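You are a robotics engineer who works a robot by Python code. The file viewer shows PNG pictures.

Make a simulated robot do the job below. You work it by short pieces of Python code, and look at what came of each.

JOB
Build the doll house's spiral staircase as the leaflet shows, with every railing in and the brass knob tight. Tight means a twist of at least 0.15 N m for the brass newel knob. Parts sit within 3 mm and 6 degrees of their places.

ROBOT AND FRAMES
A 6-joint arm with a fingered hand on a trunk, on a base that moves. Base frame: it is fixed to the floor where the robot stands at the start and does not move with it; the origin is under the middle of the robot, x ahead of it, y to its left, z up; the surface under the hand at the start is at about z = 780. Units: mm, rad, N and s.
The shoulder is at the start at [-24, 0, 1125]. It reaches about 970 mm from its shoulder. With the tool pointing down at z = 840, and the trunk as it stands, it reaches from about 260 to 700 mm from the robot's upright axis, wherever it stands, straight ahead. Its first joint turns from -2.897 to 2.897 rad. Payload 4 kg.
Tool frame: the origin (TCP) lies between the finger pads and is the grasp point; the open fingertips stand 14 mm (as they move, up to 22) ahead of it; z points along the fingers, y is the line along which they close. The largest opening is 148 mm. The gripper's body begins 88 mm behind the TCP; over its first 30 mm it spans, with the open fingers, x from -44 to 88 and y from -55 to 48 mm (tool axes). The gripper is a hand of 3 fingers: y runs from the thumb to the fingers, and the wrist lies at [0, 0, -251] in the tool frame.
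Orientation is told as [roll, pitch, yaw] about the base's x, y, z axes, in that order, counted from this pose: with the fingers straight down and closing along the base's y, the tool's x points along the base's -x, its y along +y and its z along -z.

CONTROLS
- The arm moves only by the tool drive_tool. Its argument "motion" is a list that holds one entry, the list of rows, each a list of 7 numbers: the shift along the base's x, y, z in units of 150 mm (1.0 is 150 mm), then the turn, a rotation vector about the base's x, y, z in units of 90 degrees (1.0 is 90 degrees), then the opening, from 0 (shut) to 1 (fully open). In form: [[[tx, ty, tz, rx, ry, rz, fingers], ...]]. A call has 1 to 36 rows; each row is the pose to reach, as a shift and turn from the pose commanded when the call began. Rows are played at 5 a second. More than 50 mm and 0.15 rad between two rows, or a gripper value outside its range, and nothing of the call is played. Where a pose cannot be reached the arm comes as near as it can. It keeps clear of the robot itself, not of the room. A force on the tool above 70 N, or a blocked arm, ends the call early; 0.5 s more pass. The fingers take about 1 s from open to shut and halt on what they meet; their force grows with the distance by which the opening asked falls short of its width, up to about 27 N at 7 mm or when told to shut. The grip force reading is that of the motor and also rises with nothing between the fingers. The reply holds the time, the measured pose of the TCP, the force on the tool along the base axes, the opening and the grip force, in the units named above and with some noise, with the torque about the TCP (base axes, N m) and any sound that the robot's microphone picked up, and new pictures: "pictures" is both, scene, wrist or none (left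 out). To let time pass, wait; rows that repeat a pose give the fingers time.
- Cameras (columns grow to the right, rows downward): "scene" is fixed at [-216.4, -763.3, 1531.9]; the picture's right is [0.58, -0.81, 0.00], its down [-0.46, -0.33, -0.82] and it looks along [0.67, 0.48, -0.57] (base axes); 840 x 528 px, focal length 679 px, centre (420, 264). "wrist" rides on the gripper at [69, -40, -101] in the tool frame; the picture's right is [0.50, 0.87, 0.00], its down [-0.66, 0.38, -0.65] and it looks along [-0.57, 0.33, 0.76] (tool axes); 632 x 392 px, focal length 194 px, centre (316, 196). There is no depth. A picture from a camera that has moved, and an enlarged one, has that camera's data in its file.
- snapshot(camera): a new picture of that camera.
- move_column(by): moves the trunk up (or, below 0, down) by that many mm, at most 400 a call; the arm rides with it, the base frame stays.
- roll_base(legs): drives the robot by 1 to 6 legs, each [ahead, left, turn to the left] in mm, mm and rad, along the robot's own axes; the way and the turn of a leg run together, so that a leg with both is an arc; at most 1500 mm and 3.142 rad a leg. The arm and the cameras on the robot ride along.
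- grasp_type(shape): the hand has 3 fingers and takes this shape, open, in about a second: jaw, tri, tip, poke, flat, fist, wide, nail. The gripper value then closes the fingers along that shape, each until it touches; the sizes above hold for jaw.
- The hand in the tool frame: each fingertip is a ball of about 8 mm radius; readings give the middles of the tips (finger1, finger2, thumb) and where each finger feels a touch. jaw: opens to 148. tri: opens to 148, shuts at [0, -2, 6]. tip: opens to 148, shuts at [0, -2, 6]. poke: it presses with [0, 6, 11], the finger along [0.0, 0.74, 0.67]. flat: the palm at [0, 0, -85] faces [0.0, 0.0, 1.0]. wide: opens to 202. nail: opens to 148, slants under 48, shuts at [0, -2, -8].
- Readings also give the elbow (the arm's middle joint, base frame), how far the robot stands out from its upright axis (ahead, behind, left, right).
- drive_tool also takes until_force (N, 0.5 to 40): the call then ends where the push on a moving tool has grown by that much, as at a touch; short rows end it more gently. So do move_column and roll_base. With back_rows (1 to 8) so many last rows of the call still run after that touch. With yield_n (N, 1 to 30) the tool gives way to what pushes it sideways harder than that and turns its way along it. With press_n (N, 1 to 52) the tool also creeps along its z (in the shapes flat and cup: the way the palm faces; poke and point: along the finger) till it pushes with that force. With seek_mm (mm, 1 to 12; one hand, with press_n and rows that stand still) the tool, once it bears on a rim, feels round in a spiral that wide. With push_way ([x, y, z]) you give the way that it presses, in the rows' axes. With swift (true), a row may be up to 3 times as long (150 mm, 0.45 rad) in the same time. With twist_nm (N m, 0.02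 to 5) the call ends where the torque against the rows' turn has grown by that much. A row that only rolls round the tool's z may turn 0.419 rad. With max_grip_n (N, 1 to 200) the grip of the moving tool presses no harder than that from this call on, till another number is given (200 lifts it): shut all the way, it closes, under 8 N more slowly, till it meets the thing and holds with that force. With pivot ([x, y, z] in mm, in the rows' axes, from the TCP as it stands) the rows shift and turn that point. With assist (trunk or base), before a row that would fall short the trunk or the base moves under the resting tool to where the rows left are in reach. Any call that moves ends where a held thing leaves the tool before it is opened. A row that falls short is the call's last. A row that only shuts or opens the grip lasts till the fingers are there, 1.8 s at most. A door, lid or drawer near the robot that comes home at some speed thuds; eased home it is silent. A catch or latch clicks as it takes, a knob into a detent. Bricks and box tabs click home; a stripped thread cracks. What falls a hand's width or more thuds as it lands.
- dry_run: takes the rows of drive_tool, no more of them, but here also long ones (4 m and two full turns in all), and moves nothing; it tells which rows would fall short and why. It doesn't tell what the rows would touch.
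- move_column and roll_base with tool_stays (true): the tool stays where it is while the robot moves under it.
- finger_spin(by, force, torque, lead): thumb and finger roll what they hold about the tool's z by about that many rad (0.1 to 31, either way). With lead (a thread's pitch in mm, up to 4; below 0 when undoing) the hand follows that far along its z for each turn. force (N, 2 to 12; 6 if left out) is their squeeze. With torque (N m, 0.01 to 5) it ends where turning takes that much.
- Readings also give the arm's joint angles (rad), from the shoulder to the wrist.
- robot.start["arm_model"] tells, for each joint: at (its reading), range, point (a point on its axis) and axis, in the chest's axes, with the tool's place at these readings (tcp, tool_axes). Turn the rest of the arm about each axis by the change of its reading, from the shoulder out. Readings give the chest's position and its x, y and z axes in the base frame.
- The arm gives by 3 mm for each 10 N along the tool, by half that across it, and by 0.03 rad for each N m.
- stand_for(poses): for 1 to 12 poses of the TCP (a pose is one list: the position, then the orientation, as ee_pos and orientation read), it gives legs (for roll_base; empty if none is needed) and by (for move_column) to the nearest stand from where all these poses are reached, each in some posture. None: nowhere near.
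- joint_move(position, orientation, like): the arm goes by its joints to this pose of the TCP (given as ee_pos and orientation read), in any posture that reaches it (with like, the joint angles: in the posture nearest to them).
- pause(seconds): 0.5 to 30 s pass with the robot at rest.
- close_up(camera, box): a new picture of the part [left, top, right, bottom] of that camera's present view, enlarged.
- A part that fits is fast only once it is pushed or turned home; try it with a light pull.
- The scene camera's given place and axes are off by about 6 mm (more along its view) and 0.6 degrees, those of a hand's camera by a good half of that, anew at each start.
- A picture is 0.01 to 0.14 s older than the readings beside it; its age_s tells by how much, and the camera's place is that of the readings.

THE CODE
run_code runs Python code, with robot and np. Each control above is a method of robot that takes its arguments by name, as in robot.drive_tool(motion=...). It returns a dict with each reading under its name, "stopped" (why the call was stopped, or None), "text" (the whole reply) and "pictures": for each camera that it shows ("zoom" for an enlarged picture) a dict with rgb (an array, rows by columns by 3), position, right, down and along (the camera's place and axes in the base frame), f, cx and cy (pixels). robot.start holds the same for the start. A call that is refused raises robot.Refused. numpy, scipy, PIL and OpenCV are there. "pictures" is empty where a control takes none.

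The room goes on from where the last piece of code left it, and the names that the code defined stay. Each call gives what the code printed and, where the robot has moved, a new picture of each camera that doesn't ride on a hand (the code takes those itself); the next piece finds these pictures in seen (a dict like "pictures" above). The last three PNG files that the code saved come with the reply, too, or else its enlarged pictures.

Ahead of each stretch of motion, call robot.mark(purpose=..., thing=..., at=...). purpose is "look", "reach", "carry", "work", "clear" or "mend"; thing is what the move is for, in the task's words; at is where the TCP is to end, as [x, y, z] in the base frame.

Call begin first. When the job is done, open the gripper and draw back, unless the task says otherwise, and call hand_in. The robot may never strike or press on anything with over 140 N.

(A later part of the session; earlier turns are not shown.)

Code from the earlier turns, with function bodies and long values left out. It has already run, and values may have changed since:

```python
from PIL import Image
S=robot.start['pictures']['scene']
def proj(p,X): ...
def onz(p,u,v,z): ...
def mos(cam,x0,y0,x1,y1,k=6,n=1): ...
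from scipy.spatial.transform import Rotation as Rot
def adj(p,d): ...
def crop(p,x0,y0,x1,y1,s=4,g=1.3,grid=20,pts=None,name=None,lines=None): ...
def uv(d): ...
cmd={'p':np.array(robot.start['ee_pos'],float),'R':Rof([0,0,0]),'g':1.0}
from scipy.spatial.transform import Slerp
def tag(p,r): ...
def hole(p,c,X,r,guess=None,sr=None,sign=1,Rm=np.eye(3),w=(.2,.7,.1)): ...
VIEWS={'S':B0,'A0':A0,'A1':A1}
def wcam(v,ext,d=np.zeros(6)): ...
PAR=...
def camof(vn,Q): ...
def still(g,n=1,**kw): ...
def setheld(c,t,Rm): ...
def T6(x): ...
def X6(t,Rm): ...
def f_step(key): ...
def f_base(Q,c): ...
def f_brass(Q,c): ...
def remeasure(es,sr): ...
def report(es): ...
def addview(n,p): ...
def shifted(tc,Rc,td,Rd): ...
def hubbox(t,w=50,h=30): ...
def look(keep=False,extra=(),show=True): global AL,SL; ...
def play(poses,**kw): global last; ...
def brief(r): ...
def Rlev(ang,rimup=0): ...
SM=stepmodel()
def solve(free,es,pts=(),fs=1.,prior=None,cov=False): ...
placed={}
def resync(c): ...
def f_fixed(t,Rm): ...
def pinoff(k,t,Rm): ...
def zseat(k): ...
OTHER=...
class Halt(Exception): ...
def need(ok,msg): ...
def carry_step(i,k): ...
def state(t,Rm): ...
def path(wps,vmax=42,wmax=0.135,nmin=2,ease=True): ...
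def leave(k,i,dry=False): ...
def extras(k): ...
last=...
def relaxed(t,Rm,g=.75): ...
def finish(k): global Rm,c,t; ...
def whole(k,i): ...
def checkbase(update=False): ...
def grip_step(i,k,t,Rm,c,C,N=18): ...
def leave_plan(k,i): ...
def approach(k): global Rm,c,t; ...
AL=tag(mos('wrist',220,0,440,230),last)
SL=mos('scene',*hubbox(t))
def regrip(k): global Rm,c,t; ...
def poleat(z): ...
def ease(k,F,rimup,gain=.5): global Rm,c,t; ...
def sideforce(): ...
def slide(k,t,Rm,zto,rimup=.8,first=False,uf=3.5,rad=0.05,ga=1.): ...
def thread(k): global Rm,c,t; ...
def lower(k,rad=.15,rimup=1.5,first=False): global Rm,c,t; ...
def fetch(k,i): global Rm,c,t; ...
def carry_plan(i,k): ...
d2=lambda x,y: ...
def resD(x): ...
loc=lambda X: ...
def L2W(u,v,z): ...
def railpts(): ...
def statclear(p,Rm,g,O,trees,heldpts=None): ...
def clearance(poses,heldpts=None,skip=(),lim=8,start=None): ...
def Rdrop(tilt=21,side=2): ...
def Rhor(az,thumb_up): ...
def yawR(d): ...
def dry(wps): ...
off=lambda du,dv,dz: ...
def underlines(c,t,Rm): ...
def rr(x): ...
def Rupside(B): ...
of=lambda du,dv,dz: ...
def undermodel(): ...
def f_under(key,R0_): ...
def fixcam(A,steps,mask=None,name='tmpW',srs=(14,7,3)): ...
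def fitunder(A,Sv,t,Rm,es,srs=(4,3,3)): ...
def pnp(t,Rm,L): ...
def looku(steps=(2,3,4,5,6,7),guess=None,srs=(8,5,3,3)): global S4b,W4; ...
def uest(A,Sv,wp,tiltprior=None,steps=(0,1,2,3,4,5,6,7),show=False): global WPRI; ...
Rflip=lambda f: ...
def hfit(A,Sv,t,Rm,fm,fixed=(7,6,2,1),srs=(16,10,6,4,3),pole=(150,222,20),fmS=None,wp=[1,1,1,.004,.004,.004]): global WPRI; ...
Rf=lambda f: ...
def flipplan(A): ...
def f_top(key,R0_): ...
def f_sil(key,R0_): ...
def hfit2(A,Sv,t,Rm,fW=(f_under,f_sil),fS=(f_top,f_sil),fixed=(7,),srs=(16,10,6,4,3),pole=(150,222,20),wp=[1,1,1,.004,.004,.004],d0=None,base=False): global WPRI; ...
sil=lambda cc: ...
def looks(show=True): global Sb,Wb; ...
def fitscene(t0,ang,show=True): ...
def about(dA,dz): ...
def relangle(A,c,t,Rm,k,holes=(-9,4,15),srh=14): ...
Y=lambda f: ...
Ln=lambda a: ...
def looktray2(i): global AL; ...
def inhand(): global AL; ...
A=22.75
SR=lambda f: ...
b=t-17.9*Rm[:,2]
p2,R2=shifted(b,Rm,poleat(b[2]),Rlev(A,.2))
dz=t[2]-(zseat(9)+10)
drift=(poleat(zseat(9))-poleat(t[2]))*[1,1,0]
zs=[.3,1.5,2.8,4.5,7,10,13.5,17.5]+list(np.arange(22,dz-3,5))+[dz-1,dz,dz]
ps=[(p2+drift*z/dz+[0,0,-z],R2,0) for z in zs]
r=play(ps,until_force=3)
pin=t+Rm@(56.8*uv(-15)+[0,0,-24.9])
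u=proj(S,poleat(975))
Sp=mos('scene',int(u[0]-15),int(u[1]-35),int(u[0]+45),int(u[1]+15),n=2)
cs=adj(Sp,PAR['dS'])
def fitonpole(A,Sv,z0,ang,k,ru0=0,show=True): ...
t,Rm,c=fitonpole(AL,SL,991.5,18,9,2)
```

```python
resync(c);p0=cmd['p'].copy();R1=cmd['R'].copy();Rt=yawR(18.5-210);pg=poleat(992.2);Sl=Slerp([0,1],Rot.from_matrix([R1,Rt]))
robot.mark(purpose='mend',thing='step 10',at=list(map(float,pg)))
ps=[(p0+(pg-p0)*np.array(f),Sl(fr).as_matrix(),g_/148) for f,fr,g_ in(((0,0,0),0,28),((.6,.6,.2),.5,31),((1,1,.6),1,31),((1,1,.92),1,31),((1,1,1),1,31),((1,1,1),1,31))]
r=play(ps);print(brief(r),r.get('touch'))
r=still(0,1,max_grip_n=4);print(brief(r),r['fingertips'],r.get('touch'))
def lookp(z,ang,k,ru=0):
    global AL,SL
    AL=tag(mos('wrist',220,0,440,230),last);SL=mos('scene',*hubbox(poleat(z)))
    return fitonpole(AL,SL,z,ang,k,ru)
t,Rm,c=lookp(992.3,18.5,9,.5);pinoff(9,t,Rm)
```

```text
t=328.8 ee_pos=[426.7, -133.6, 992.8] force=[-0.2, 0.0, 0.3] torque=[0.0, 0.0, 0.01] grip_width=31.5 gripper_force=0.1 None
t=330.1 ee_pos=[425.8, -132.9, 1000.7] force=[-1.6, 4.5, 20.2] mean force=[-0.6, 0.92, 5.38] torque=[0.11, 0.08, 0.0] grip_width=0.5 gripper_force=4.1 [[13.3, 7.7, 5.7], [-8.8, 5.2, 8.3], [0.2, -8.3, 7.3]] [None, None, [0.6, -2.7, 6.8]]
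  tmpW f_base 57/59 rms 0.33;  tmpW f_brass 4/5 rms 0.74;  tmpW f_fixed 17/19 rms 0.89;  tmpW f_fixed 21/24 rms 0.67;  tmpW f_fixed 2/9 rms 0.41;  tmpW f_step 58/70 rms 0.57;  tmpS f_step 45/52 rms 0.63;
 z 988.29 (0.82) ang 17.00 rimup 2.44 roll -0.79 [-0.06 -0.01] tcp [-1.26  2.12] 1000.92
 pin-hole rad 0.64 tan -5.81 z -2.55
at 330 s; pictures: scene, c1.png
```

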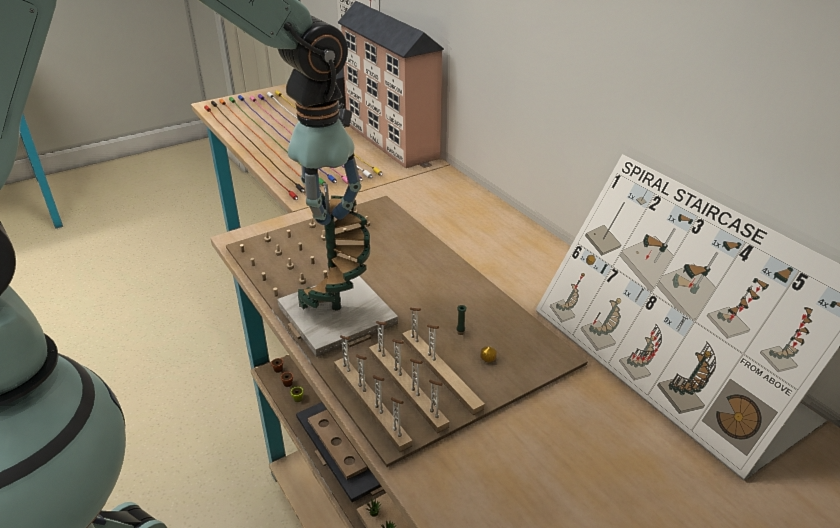

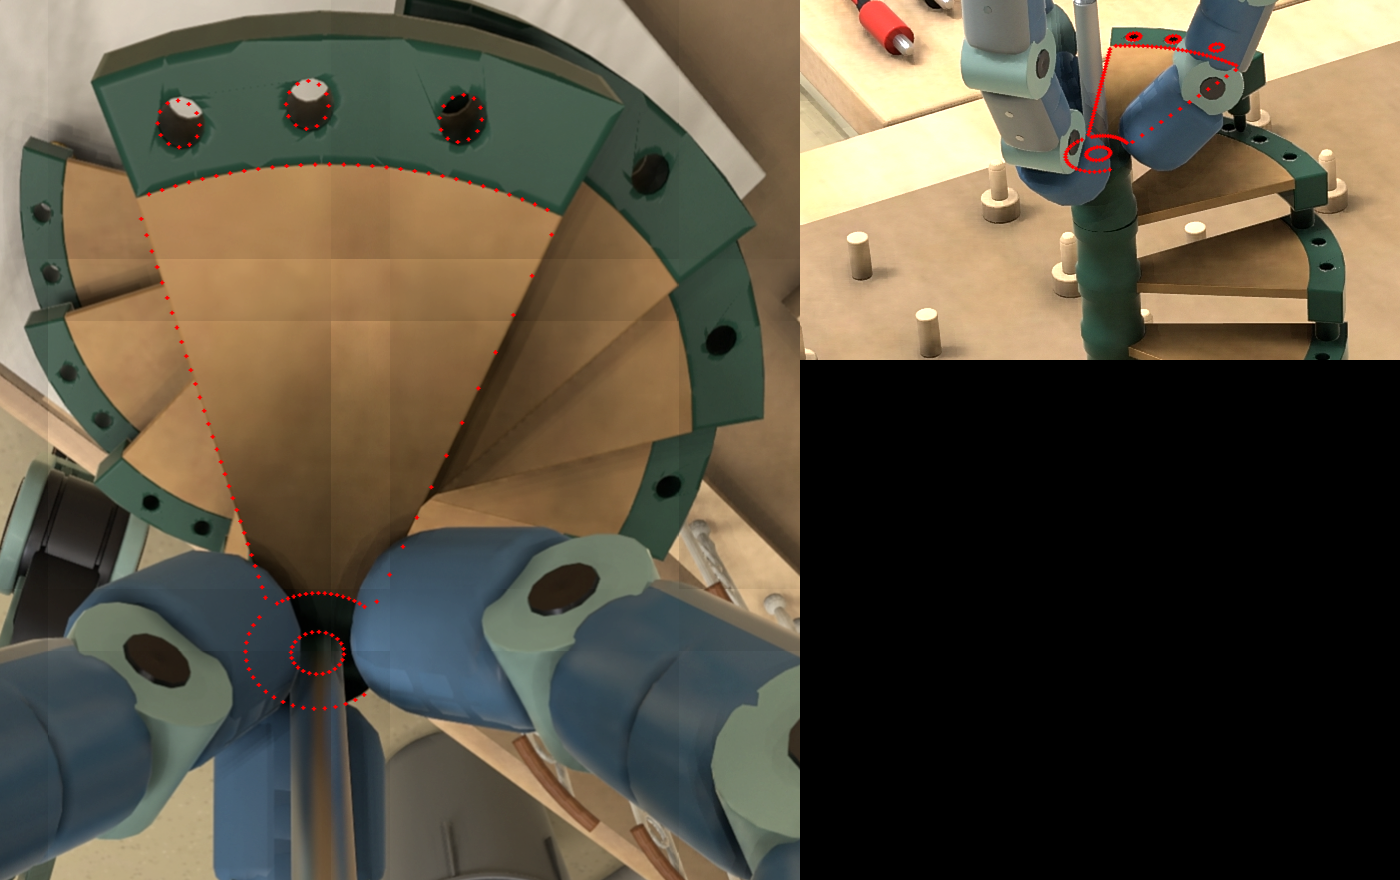

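```python
p0=cmd['p'].copy();R1=cmd['R'].copy()
r=play([(p0+[0,0,6],R1,0),(p0+[0,0,11],R1,14/148),(p0+[0,0,11],R1,31/148),(p0+[0,0,9],R1,31/148)]);print(brief(r),r.get('touch'))
t,Rm,c=lookp(990.5,17,9,1.5);pinoff(9,t,Rm)
u=proj(S,poleat(975));Sp=mos('scene',int(u[0]-15),int(u[1]-35),int(u[0]+45),int(u[1]+15),n=2);cs=adj(Sp,PAR['dS'])
crop(Sp,0,0,360,300,s=3,g=2,grid=50,pts=np.vstack([proj(cs,SM[0]@placed[8][1].T+placed[8][0]),proj(cs,SM[0]@Rm.T+t)]),name='c2.png');
```

```text
t=331.7 ee_pos=[427.4, -133.0, 1000.7] force=[-0.2, -0.4, 1.2] torque=[0.02, 0.0, 0.02] grip_width=30.9 gripper_force=0.1 None
  tmpW f_base 61/65 rms 0.32;  tmpW f_brass 3/4 rms 0.82;  tmpW f_fixed 9/13 rms 1.19;  tmpW f_fixed 18/27 rms 0.94;  tmpW f_fixed 3/7 rms 0.98;  tmpW f_step 92/99 rms 0.53;  tmpS f_step 77/84 rms 0.39;
 z 987.80 (0.33) ang 17.35 rimup 3.00 roll -0.36 [-0.03  0.02] tcp [-0.11  0.62] 1001.13
 pin-hole rad 0.89 tan -5.22 z -2.61
at 332 s; pictures: scene, c1.png, c2.png
```

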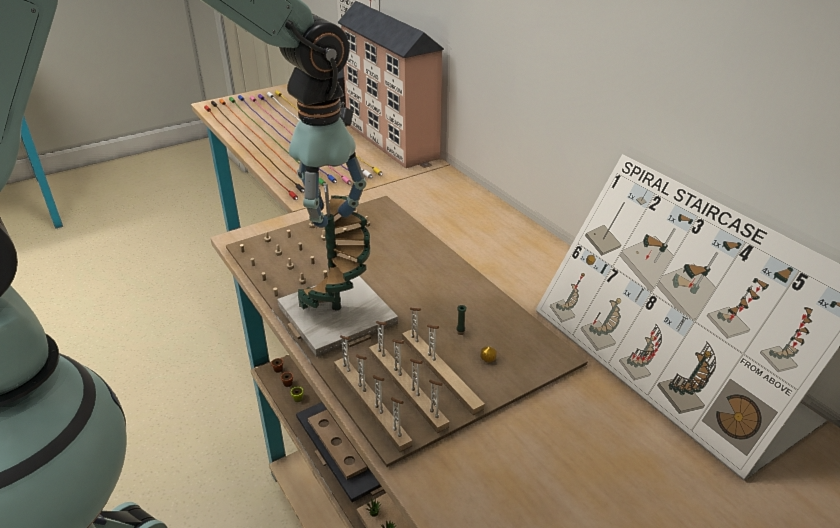

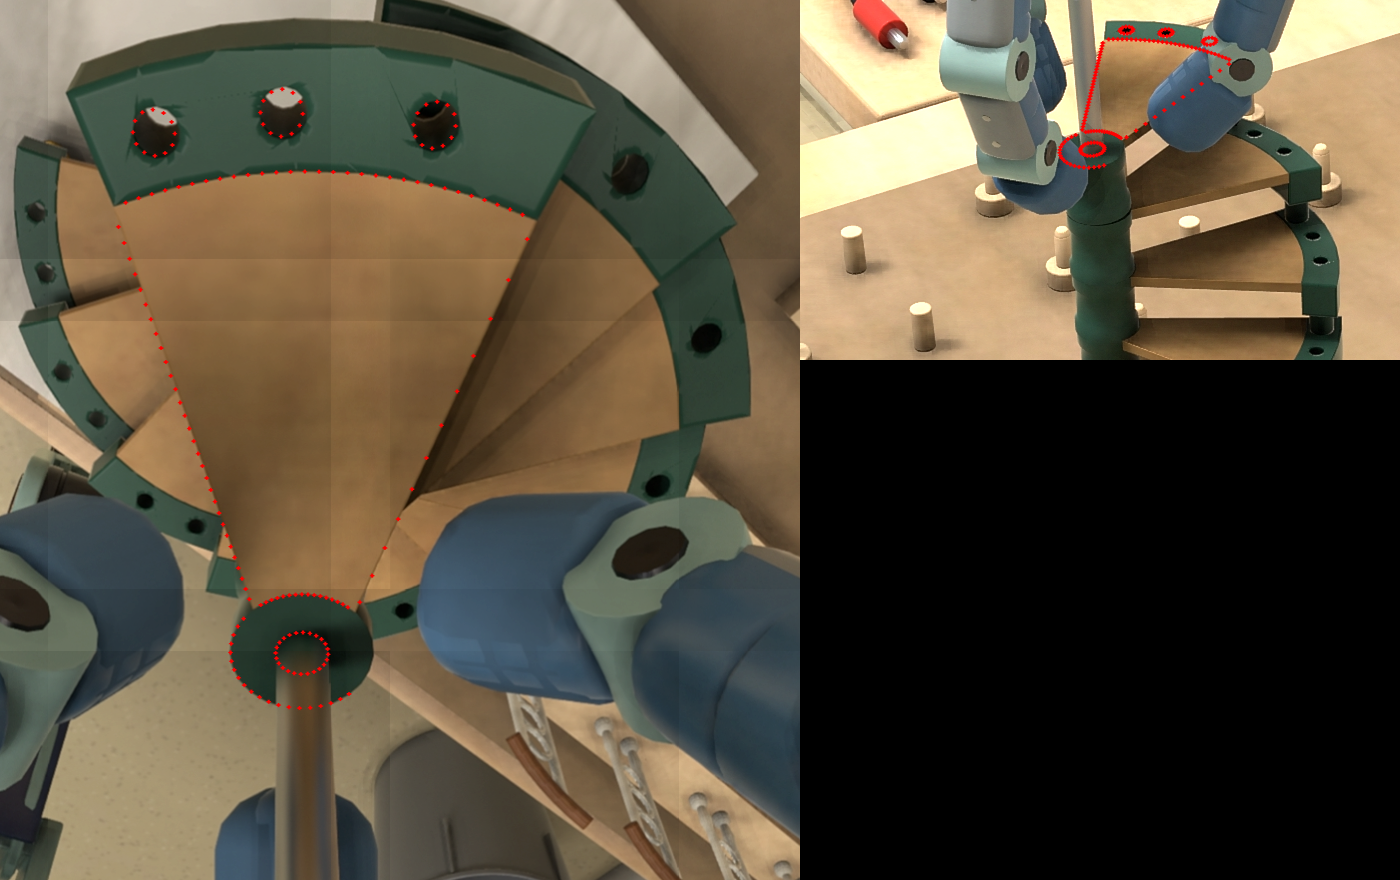

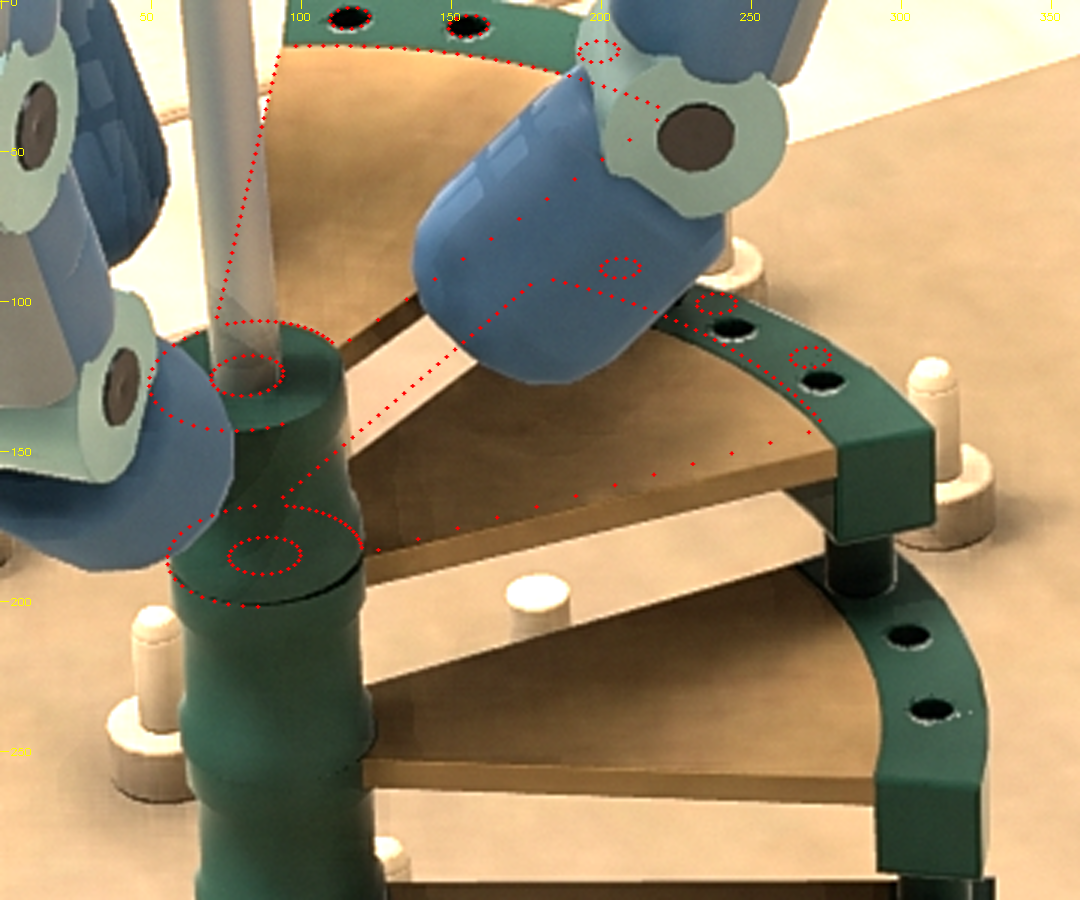

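```python
resync(c);p0=cmd['p'].copy();pg=poleat(992.6);g=97.6/148
F1=lambda az:yawR(az+60-210-360 if az>200 else az+60-210)
print(np.degrees(np.arctan2(*(cmd['R']@uv(30))[[1,0]]))%360, np.degrees(np.arctan2(*(F1(343)@uv(30))[[1,0]]))%360)
placed[9]=(t,Rm)
ps=[(p0+(pg-p0)*f,F1(az),g_/148) for f,az,g_ in((0,321,55),(.15,326,80),(.5,332,97.6),(.85,338,97.6),(1,342,97.6),(1,344,97.6))]
print(clearance(ps));del placed[9]
robot.mark(purpose='mend',thing='step 10',at=list(map(float,pg)))
r=play(ps);print(brief(r),r['fingertips'],r.get('touch'))
r=play([(pg,F1(az),g) for az in np.arange(345.5,355.6,1.)],until_force=4);print(brief(r),r['fingertips'],r.get('touch'))
u=proj(S,poleat(975));Sp=mos('scene',int(u[0]-15),int(u[1]-45),int(u[0]+55),int(u[1]+15),n=2);cs=adj(Sp,PAR['dS'])
crop(Sp,0,0,420,360,s=3,g=2,grid=50,pts=np.vstack([proj(cs,SM[0]@placed[8][1].T+placed[8][0]),proj(cs,SM[0]@Rlev(22.8,-1).T+poleat(zseat(9)))]),name='c2.png')
t,Rm,c=lookp(987.6,21,9,1);pinoff(9,t,Rm)
```

```text
318.86913613303915 343.0
{('step10', 'tip'): (3.4, 5)}
t=333.2 ee_pos=[425.8, -133.5, 991.8] force=[0.0, 0.1, 0.4] torque=[-0.02, 0.01, 0.03] grip_width=97.2 gripper_force=0.0 [[48.8, 28.8, 6.2], [-48.2, 28.4, 6.5], [-0.3, -55.6, 6.2]] None
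t=335.7 ee_pos=[425.8, -133.8, 992.1] force=[0.1, -0.2, -0.9] torque=[0.0, 0.02, -0.07] grip_width=97.9 gripper_force=0.1 [[48.8, 28.8, 6.2], [-48.2, 28.4, 6.5], [-0.3, -55.6, 6.2]] [[52.6, 23.9, 3.4], None, None]
  tmpW f_base 41/53 rms 0.33;  tmpW f_brass 3/7 rms 0.49;  tmpW f_fixed 41/50 rms 0.64;  tmpW f_fixed 27/34 rms 0.70;  tmpW f_fixed 12/16 rms 0.78;  tmpW f_step 81/109 rms 0.83;  tmpS f_step 49/53 rms 0.62;
 z 990.15 (2.67) ang 20.24 rimup 2.27 roll -0.50 [-0.06 -0.01] tcp [-1.21 -1.36] 992.4
 pin-hole rad 0.79 tan -2.44 z -0.94
at 336 s; pictures: scene, c2.png, c1.png
```

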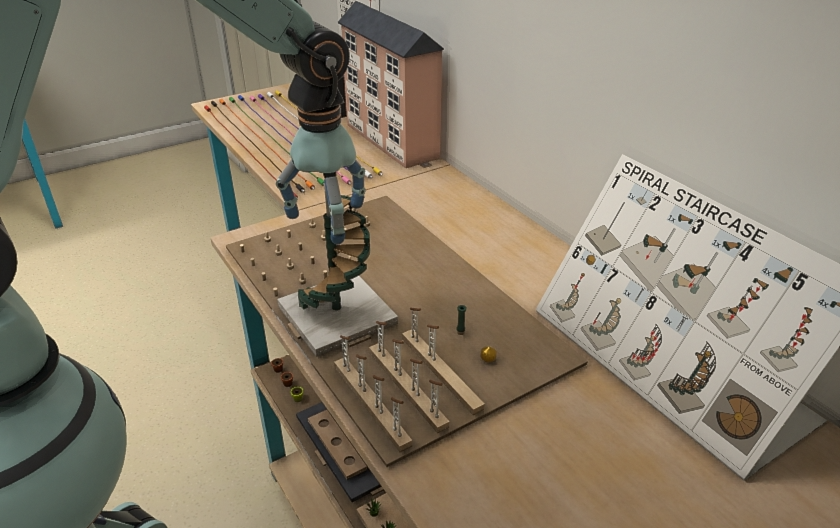

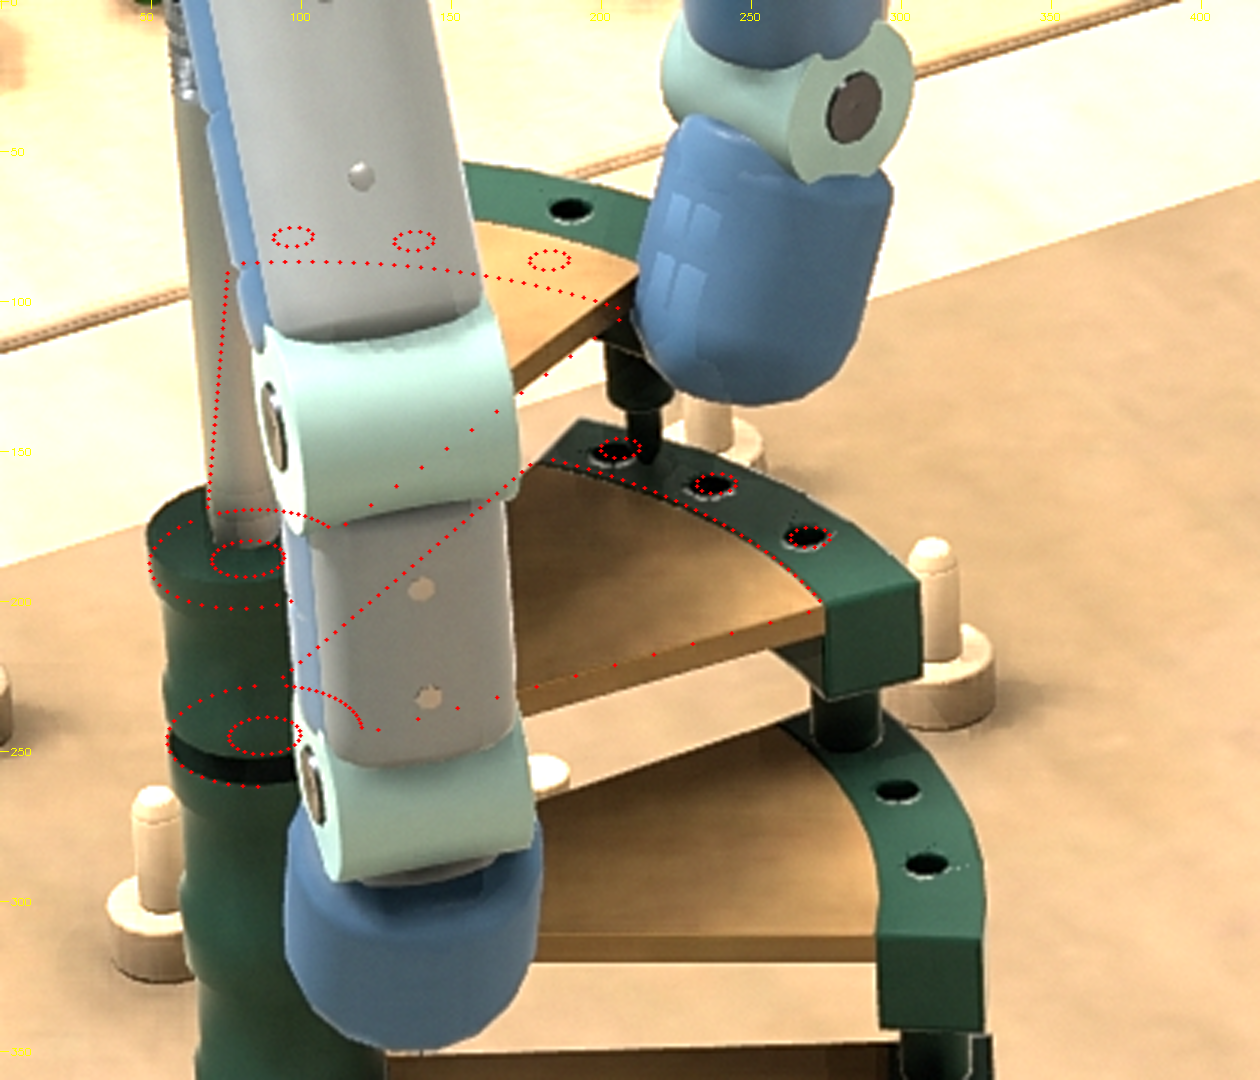

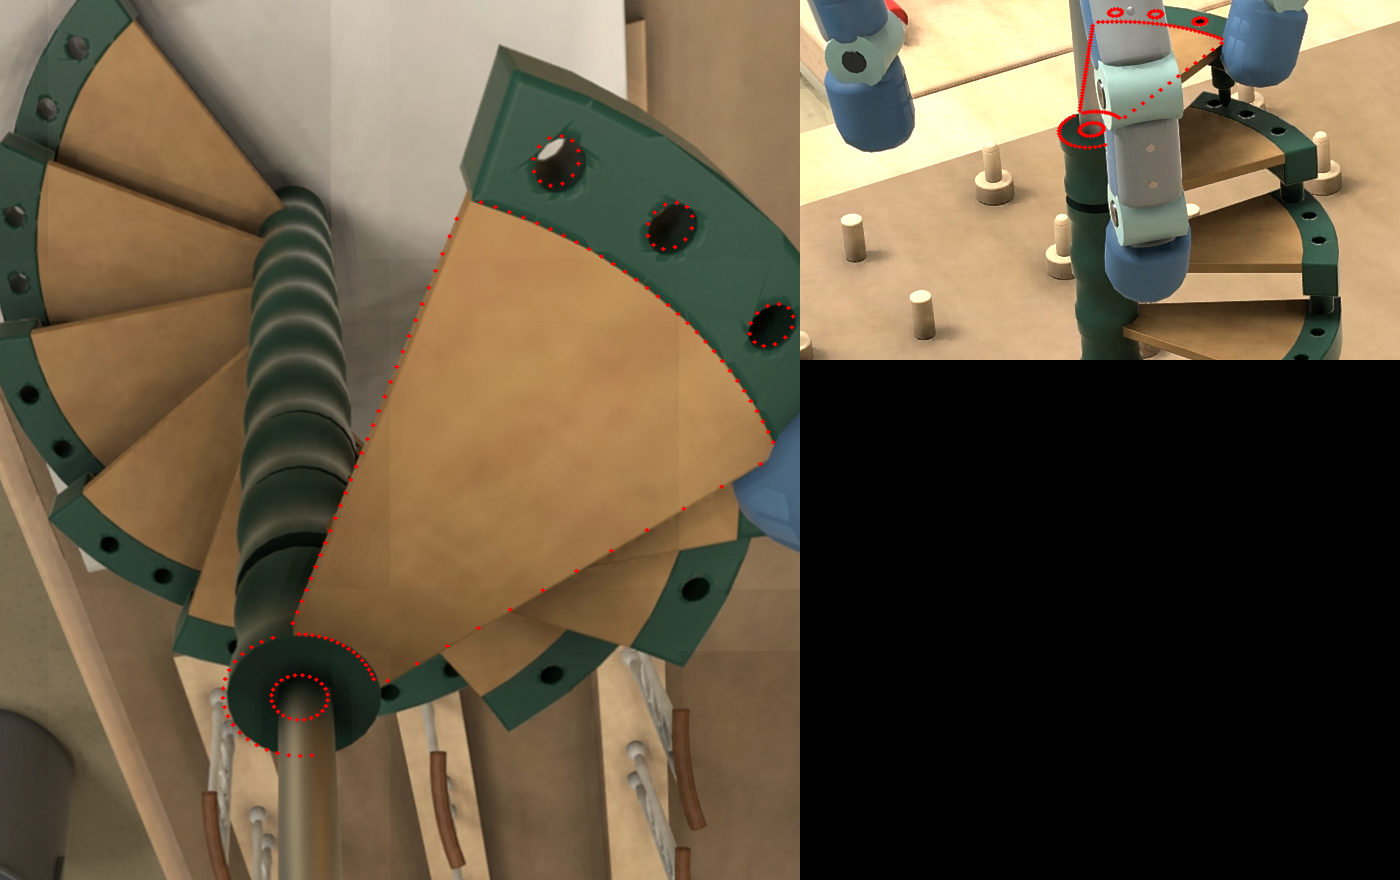

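```python
r=play([(pg,F1(az),g) for az in (356.3,357.2,358.1,358.8,358.8)],until_force=3);print(brief(r),r.get('touch'))
u=proj(S,poleat(975));Sp=mos('scene',int(u[0]-15),int(u[1]-45),int(u[0]+55),int(u[1]+15),n=2);cs=adj(Sp,PAR['dS'])
crop(Sp,0,0,420,360,s=3,g=2,grid=50,pts=np.vstack([proj(cs,SM[0]@placed[8][1].T+placed[8][0]),proj(cs,SM[0]@Rlev(22.8,-1).T+poleat(zseat(9)))]),name='c2.png')
t,Rm,c=fitonpole(tag(mos('wrist',220,0,440,230),last),mos('scene',*hubbox(poleat(988))),989,23.3,9,0,show=False);pinoff(9,t,Rm)
```

```text
t=336.8 ee_pos=[426.5, -135.2, 992.5] force=[-0.1, -1.5, 0.2] torque=[-0.02, 0.04, -0.07] grip_width=97.2 gripper_force=0.0 [[52.3, 23.9, 2.7], None, None]
  tmpW f_base 46/53 rms 0.47;  tmpW f_brass 7/9 rms 0.94;  tmpW f_fixed 23/34 rms 0.85;  tmpW f_fixed 20/26 rms 0.49;  tmpW f_fixed 11/18 rms 0.57;  tmpW f_step 91/102 rms 0.53;  tmpS f_step 44/51 rms 0.44;
 z 990.30 (2.83) ang 23.31 rimup 1.97 roll -0.29 [-0.01  0.01] tcp [-0.55 -0.87] 992.42
 pin-hole rad 0.75 tan 0.72 z -1.14
at 337 s; pictures: scene, c2.png
```

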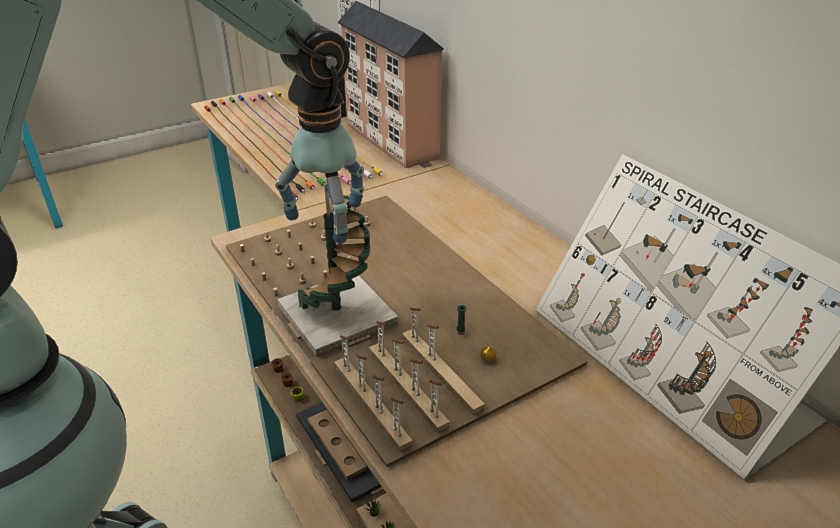

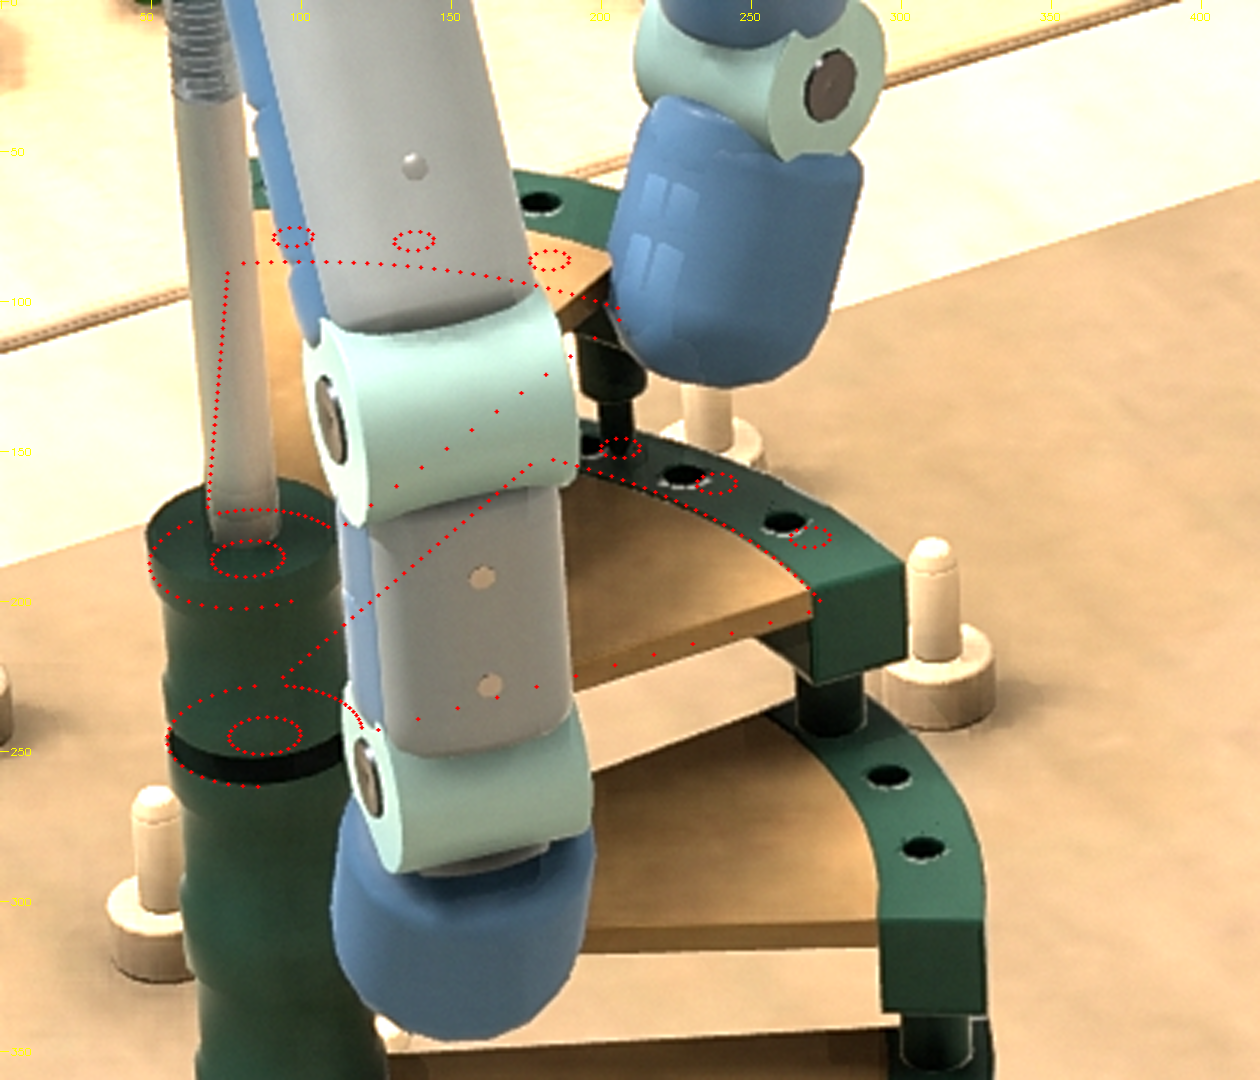

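```python
resync(c);p0=cmd['p'].copy();pg=poleat(987.8)
placed[9]=(t,Rm);placed[8]=(placed[8][0],Rlev(356,-1.3));placed[7]=(placed[7][0],Rlev(325.6,-1.1));placed[6]=(placed[6][0],Rlev(295.4,-1.1))
ps=[(p0+(pg-p0)*f,F1(az),g_/148) for f,az,g_ in((0,355,97.6),(.1,348,90),(.3,340,68),(.6,332,46),(.85,326,32),(1,323.3,28),(1,323.3,28))]
print(clearance(ps[1:],start=ps[0]));del placed[9]
robot.mark(purpose='mend',thing='step 10',at=list(map(float,pg)))
r=play(ps);print(brief(r),r.get('touch'))
t,Rm,c=lookp(990.3,23.3,9,2)
```

```text
{('step10', 'tip'): (2.2, 0), ('step9', 'tip'): (4.3, 4)}
t=338.7 ee_pos=[427.7, -133.7, 989.2] force=[0.4, 0.7, 0.7] torque=[-0.01, 0.0, 0.01] grip_width=28.3 gripper_force=0.1 None
  tmpW f_base 58/58 rms 0.32;  tmpW f_brass 1/1 rms 0.73;  tmpW f_fixed 3/4 rms 0.65;  tmpW f_fixed 31/35 rms 0.80;  tmpW f_fixed 6/19 rms 1.01;  tmpW f_step 96/105 rms 0.53;  tmpS f_step 103/111 rms 0.34;
 z 990.59 (3.12) ang 22.96 rimup 1.68 roll -0.43 [-0.07  0.01] tcp [-0.31  0.67] 988.84
at 339 s; pictures: scene, c1.png
```

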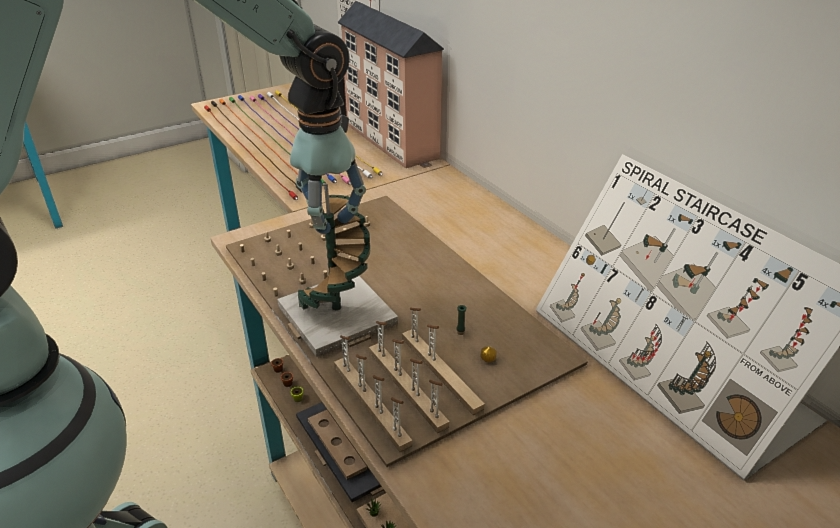

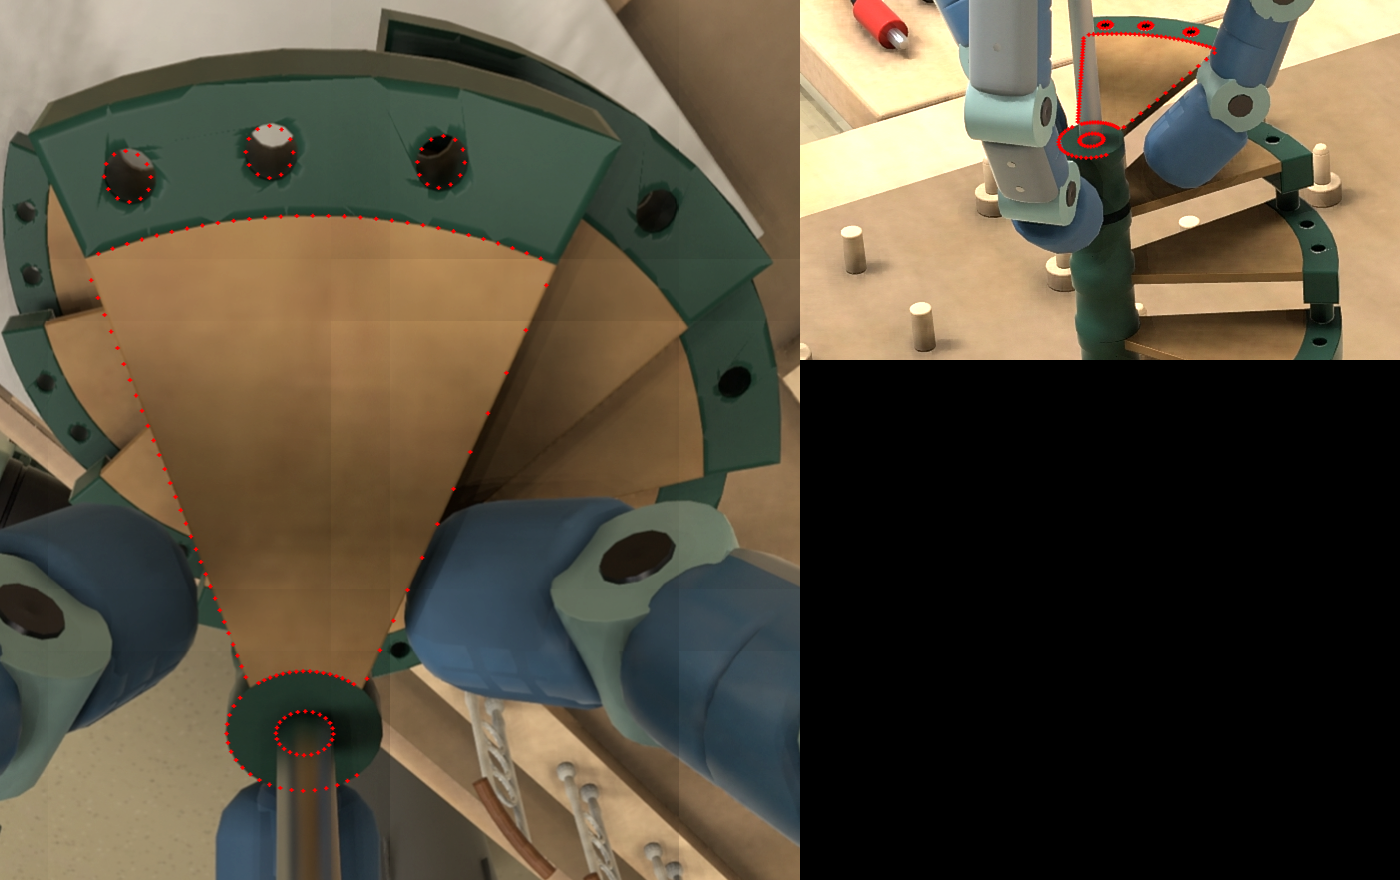

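```python
resync(c)
r=still(10/148,1,max_grip_n=5);print(brief(r),r['fingertips'],r.get('touch'))
if r.get('touch') and all(x is not None for x in r['touch']) and abs(r['force'][2])<3:
    p0=cmd['p'].copy();R1=cmd['R'].copy()
    r=play([(p0+[0,0,z],R1,10/148) for z in(1.5,3.5,5.2,5.2)],until_force=5);print(brief(r),r['fingertips'],r.get('touch'))
t,Rm,c=lookp(c['tp'][2]+1.7+(last['ee_pos'][2]-989.2),23,9,.5)
def holeangs(k,hs=(-9,)):
    tl,Rl=placed[k];out=[]
    for h in hs:
        X=tl+Rl@(56.8*uv(h));u,sc=hole(AL,c,X,1.75,Rm=Rl,sr=26,w=(.3,.5,.2));Y=onz(c,*u,X[2])-poleat(X[2]);out.append((round(np.degrees(np.arctan2(Y[1],Y[0]))%360-h,2),round(np.hypot(*Y[:2]),2),round(sc,1)))
    return out
print(holeangs(8),holeangs(7),holeangs(6))
```

```text
t=339.7 ee_pos=[427.8, -133.7, 988.9] force=[0.9, -0.8, -0.1] mean force=[0.16, -0.12, 0.06] torque=[0.02, -0.03, -0.01] grip_width=14.7 gripper_force=3.2 [[13.3, 7.3, 5.6], [-11.8, 6.8, 4.9], [0.1, -14.3, 5.9]] [[8.2, 3.4, 5.8], [-7.3, 3.9, 5.1], [-0.2, -7.6, 6.1]]
t=340.9 ee_pos=[427.9, -133.1, 994.5] force=[-1.1, -0.5, -0.8] torque=[0.0, 0.0, -0.03] grip_width=12.9 gripper_force=3.1 [[10.4, 5.3, 5.5], [-10.6, 5.3, 4.7], [-0.9, -12.0, 5.9]] [[6.7, 4.0, 5.4], [-7.0, 5.3, 5.3], None]
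  tmpW f_base 58/59 rms 0.38;  tmpW f_brass 1/1 rms 0.06;  tmpW f_fixed 13/14 rms 0.63;  tmpW f_fixed 16/18 rms 0.98;  tmpW f_fixed 17/18 rms 0.88;  tmpW f_step 89/94 rms 0.50;  tmpS f_step 66/77 rms 0.48;
 z 995.65 (8.17) ang 22.90 rimup -0.35 roll -0.14 [0.03 0.04] tcp [0.17 0.78] 994.12
[(np.float64(353.44), np.float64(56.83), np.float32(13.1))] [(np.float64(323.15), np.float64(56.9), np.float32(20.8))] [(np.float64(293.05), np.float64(56.98), np.float32(23.2))]
at 341 s; pictures: scene, c1.png
```

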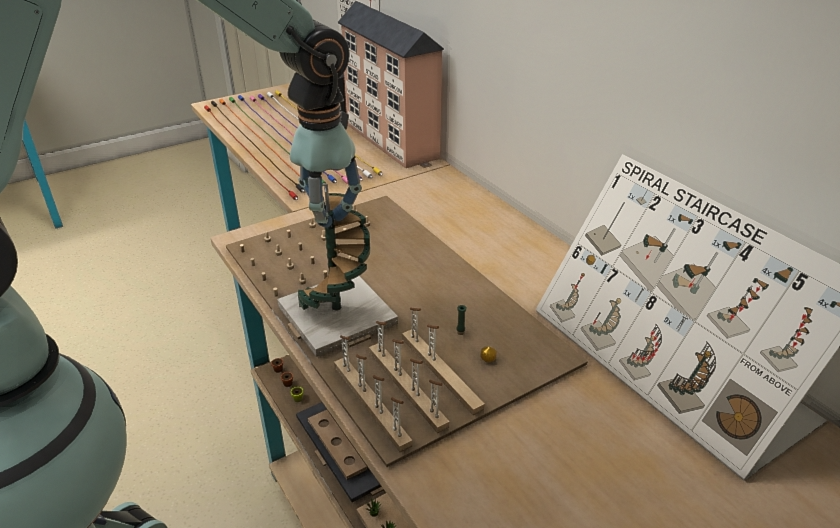

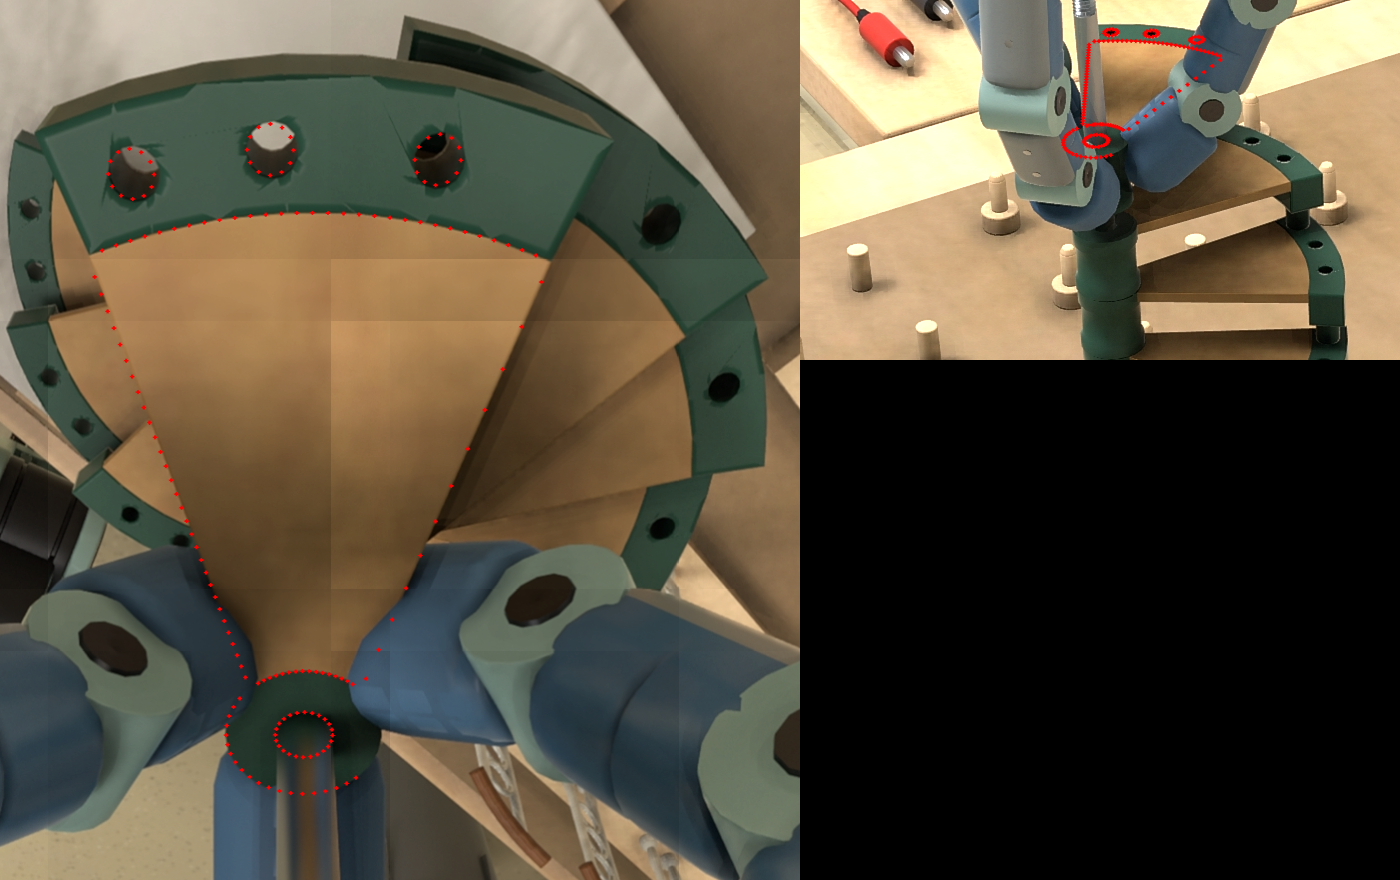

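```python
placed[8]=(placed[8][0],Rlev(353.4,-1.15));placed[7]=(placed[7][0],Rlev(323.15,-1.05));placed[6]=(placed[6][0],Rlev(293.05,-1.05))
resync(c);p0=cmd['p'].copy();R1=cmd['R'].copy();ax0=t.copy();dz=t[2]-zseat(9)
robot.mark(purpose='carry',thing='step 10',at=list(map(float,p0-[0,0,dz])))
ps=[about(.5,-z)[:2]+(10/148,) for z in(.4,1.5,2.8,4.2,5.7,7.2,dz,dz+.7,dz+.7)]
r=play(ps,until_force=3);print(brief(r),r['fingertips'])
t,Rm,c=lookp(987.6,23.4,9,-.5);pinoff(9,t,Rm);print(holeangs(8))
```

```text
STOP stopped in row 9: the force on the tool changed by as much as was aske t=343.6 ee_pos=[426.8, -132.4, 985.4] force=[0.7, -0.9, -0.1] torque=[-0.03, 0.03, -0.01] grip_width=10.4 gripper_force=3.3 [[10.4, 7.3, 4.7], [-10.2, 5.9, 6.8], [-0.1, -13.8, 4.8]]
  tmpW f_base 57/58 rms 0.32;  tmpW f_brass 1/1 rms 1.47;  tmpW f_fixed 18/22 rms 0.69;  tmpW f_fixed 20/31 rms 1.01;  tmpW f_fixed 27/31 rms 0.90;  tmpW f_step 86/96 rms 0.48;  tmpS f_step 77/95 rms 0.37;
 z 987.18 (-0.30) ang 23.72 rimup -0.26 roll 0.20 [0.04 0.03] tcp [-0.1   0.38] 985.34
 pin-hole rad -0.16 tan 0.50 z -6.50
[(np.float64(353.48), np.float64(56.82), np.float32(11.9))]
at 344 s; pictures: scene, c1.png
```

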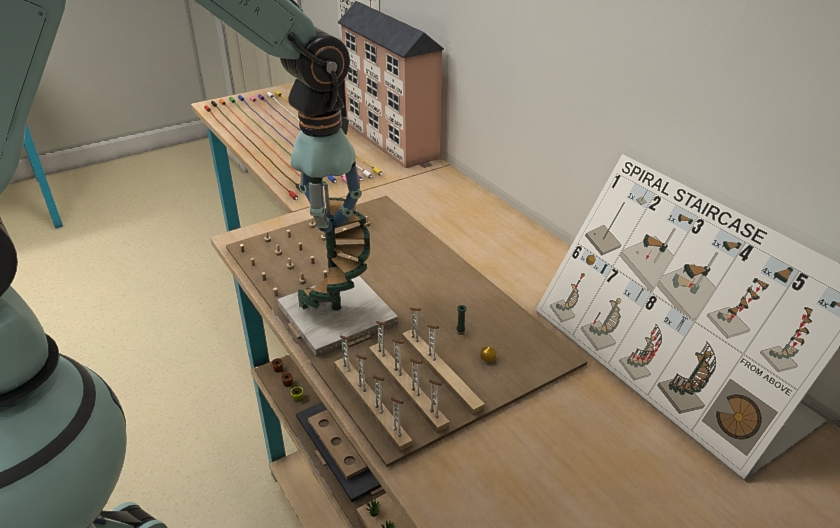

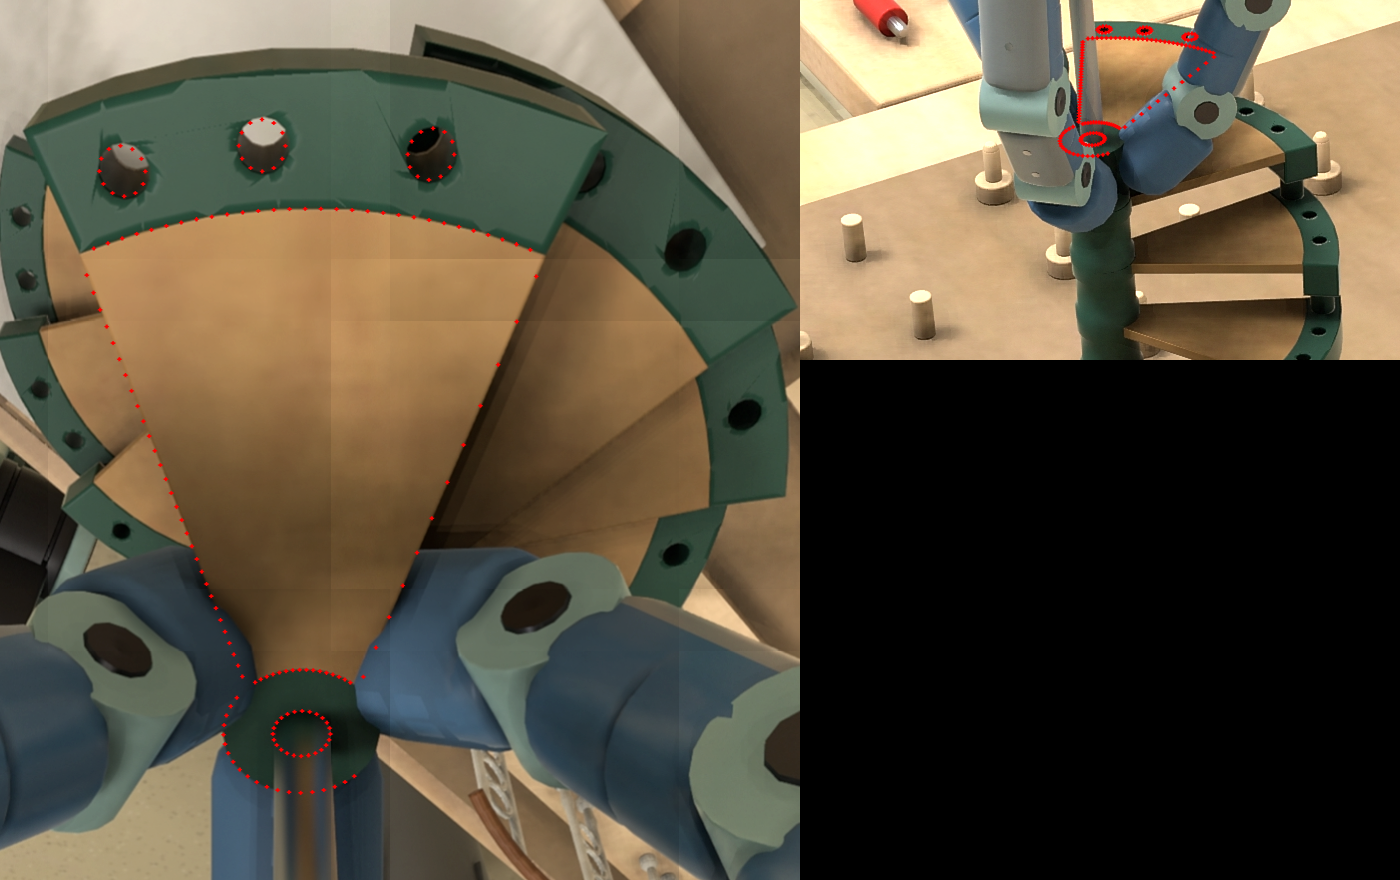

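```python
placed[9]=(poleat(t[2]),Rlev(23.5,-1.05));cW=c
Sg=mos('scene',440,295,510,375,n=2);cs=adj(Sg,PAR['dS'])
crop(Sg,0,0,420,480,s=2,g=1.8,grid=20,name='c1.png')
Wg=tag(mos('wrist',420,60,632,260),last)
crop(Wg,0,0,1272,1200,s=1,g=1.6,grid=100,name='c2.png')
Lf=mos('scene',535,230,660,380);crop(Lf,0,0,750,900,s=1,g=1.2,grid=0,name='c3.png')
print(OTHER,PAR['knob'])
```

```text
{'sleeve': array([[ 512., -326.,  795.],
       [ 512., -326.,  799.],
       [ 512., -326.,  803.],
       [ 512., -326.,  807.],
       [ 512., -326.,  811.],
       [ 512., -326.,  815.],
       [ 512., -326.,  819.],
       [ 512., -326.,  823.],
       [ 512., -326.,  827.],
       [ 512., -326.,  831.],
       [ 512., -326.,  835.],
       [ 512., -326.,  839.],
       [ 512., -326.,  843.],
       [ 512., -326.,  847.]]), 'knob': array([[ 486.62467536, -397.49512251,  814.48291087],
       [ 486.62467536, -397.49512251,  804.48291087],
       [ 486.62467536, -397.49512251,  794.48291087]])} [ 486.62467536 -397.49512251  814.48291087]
at 344 s; pictures: c1.png, c2.png, c3.png
```

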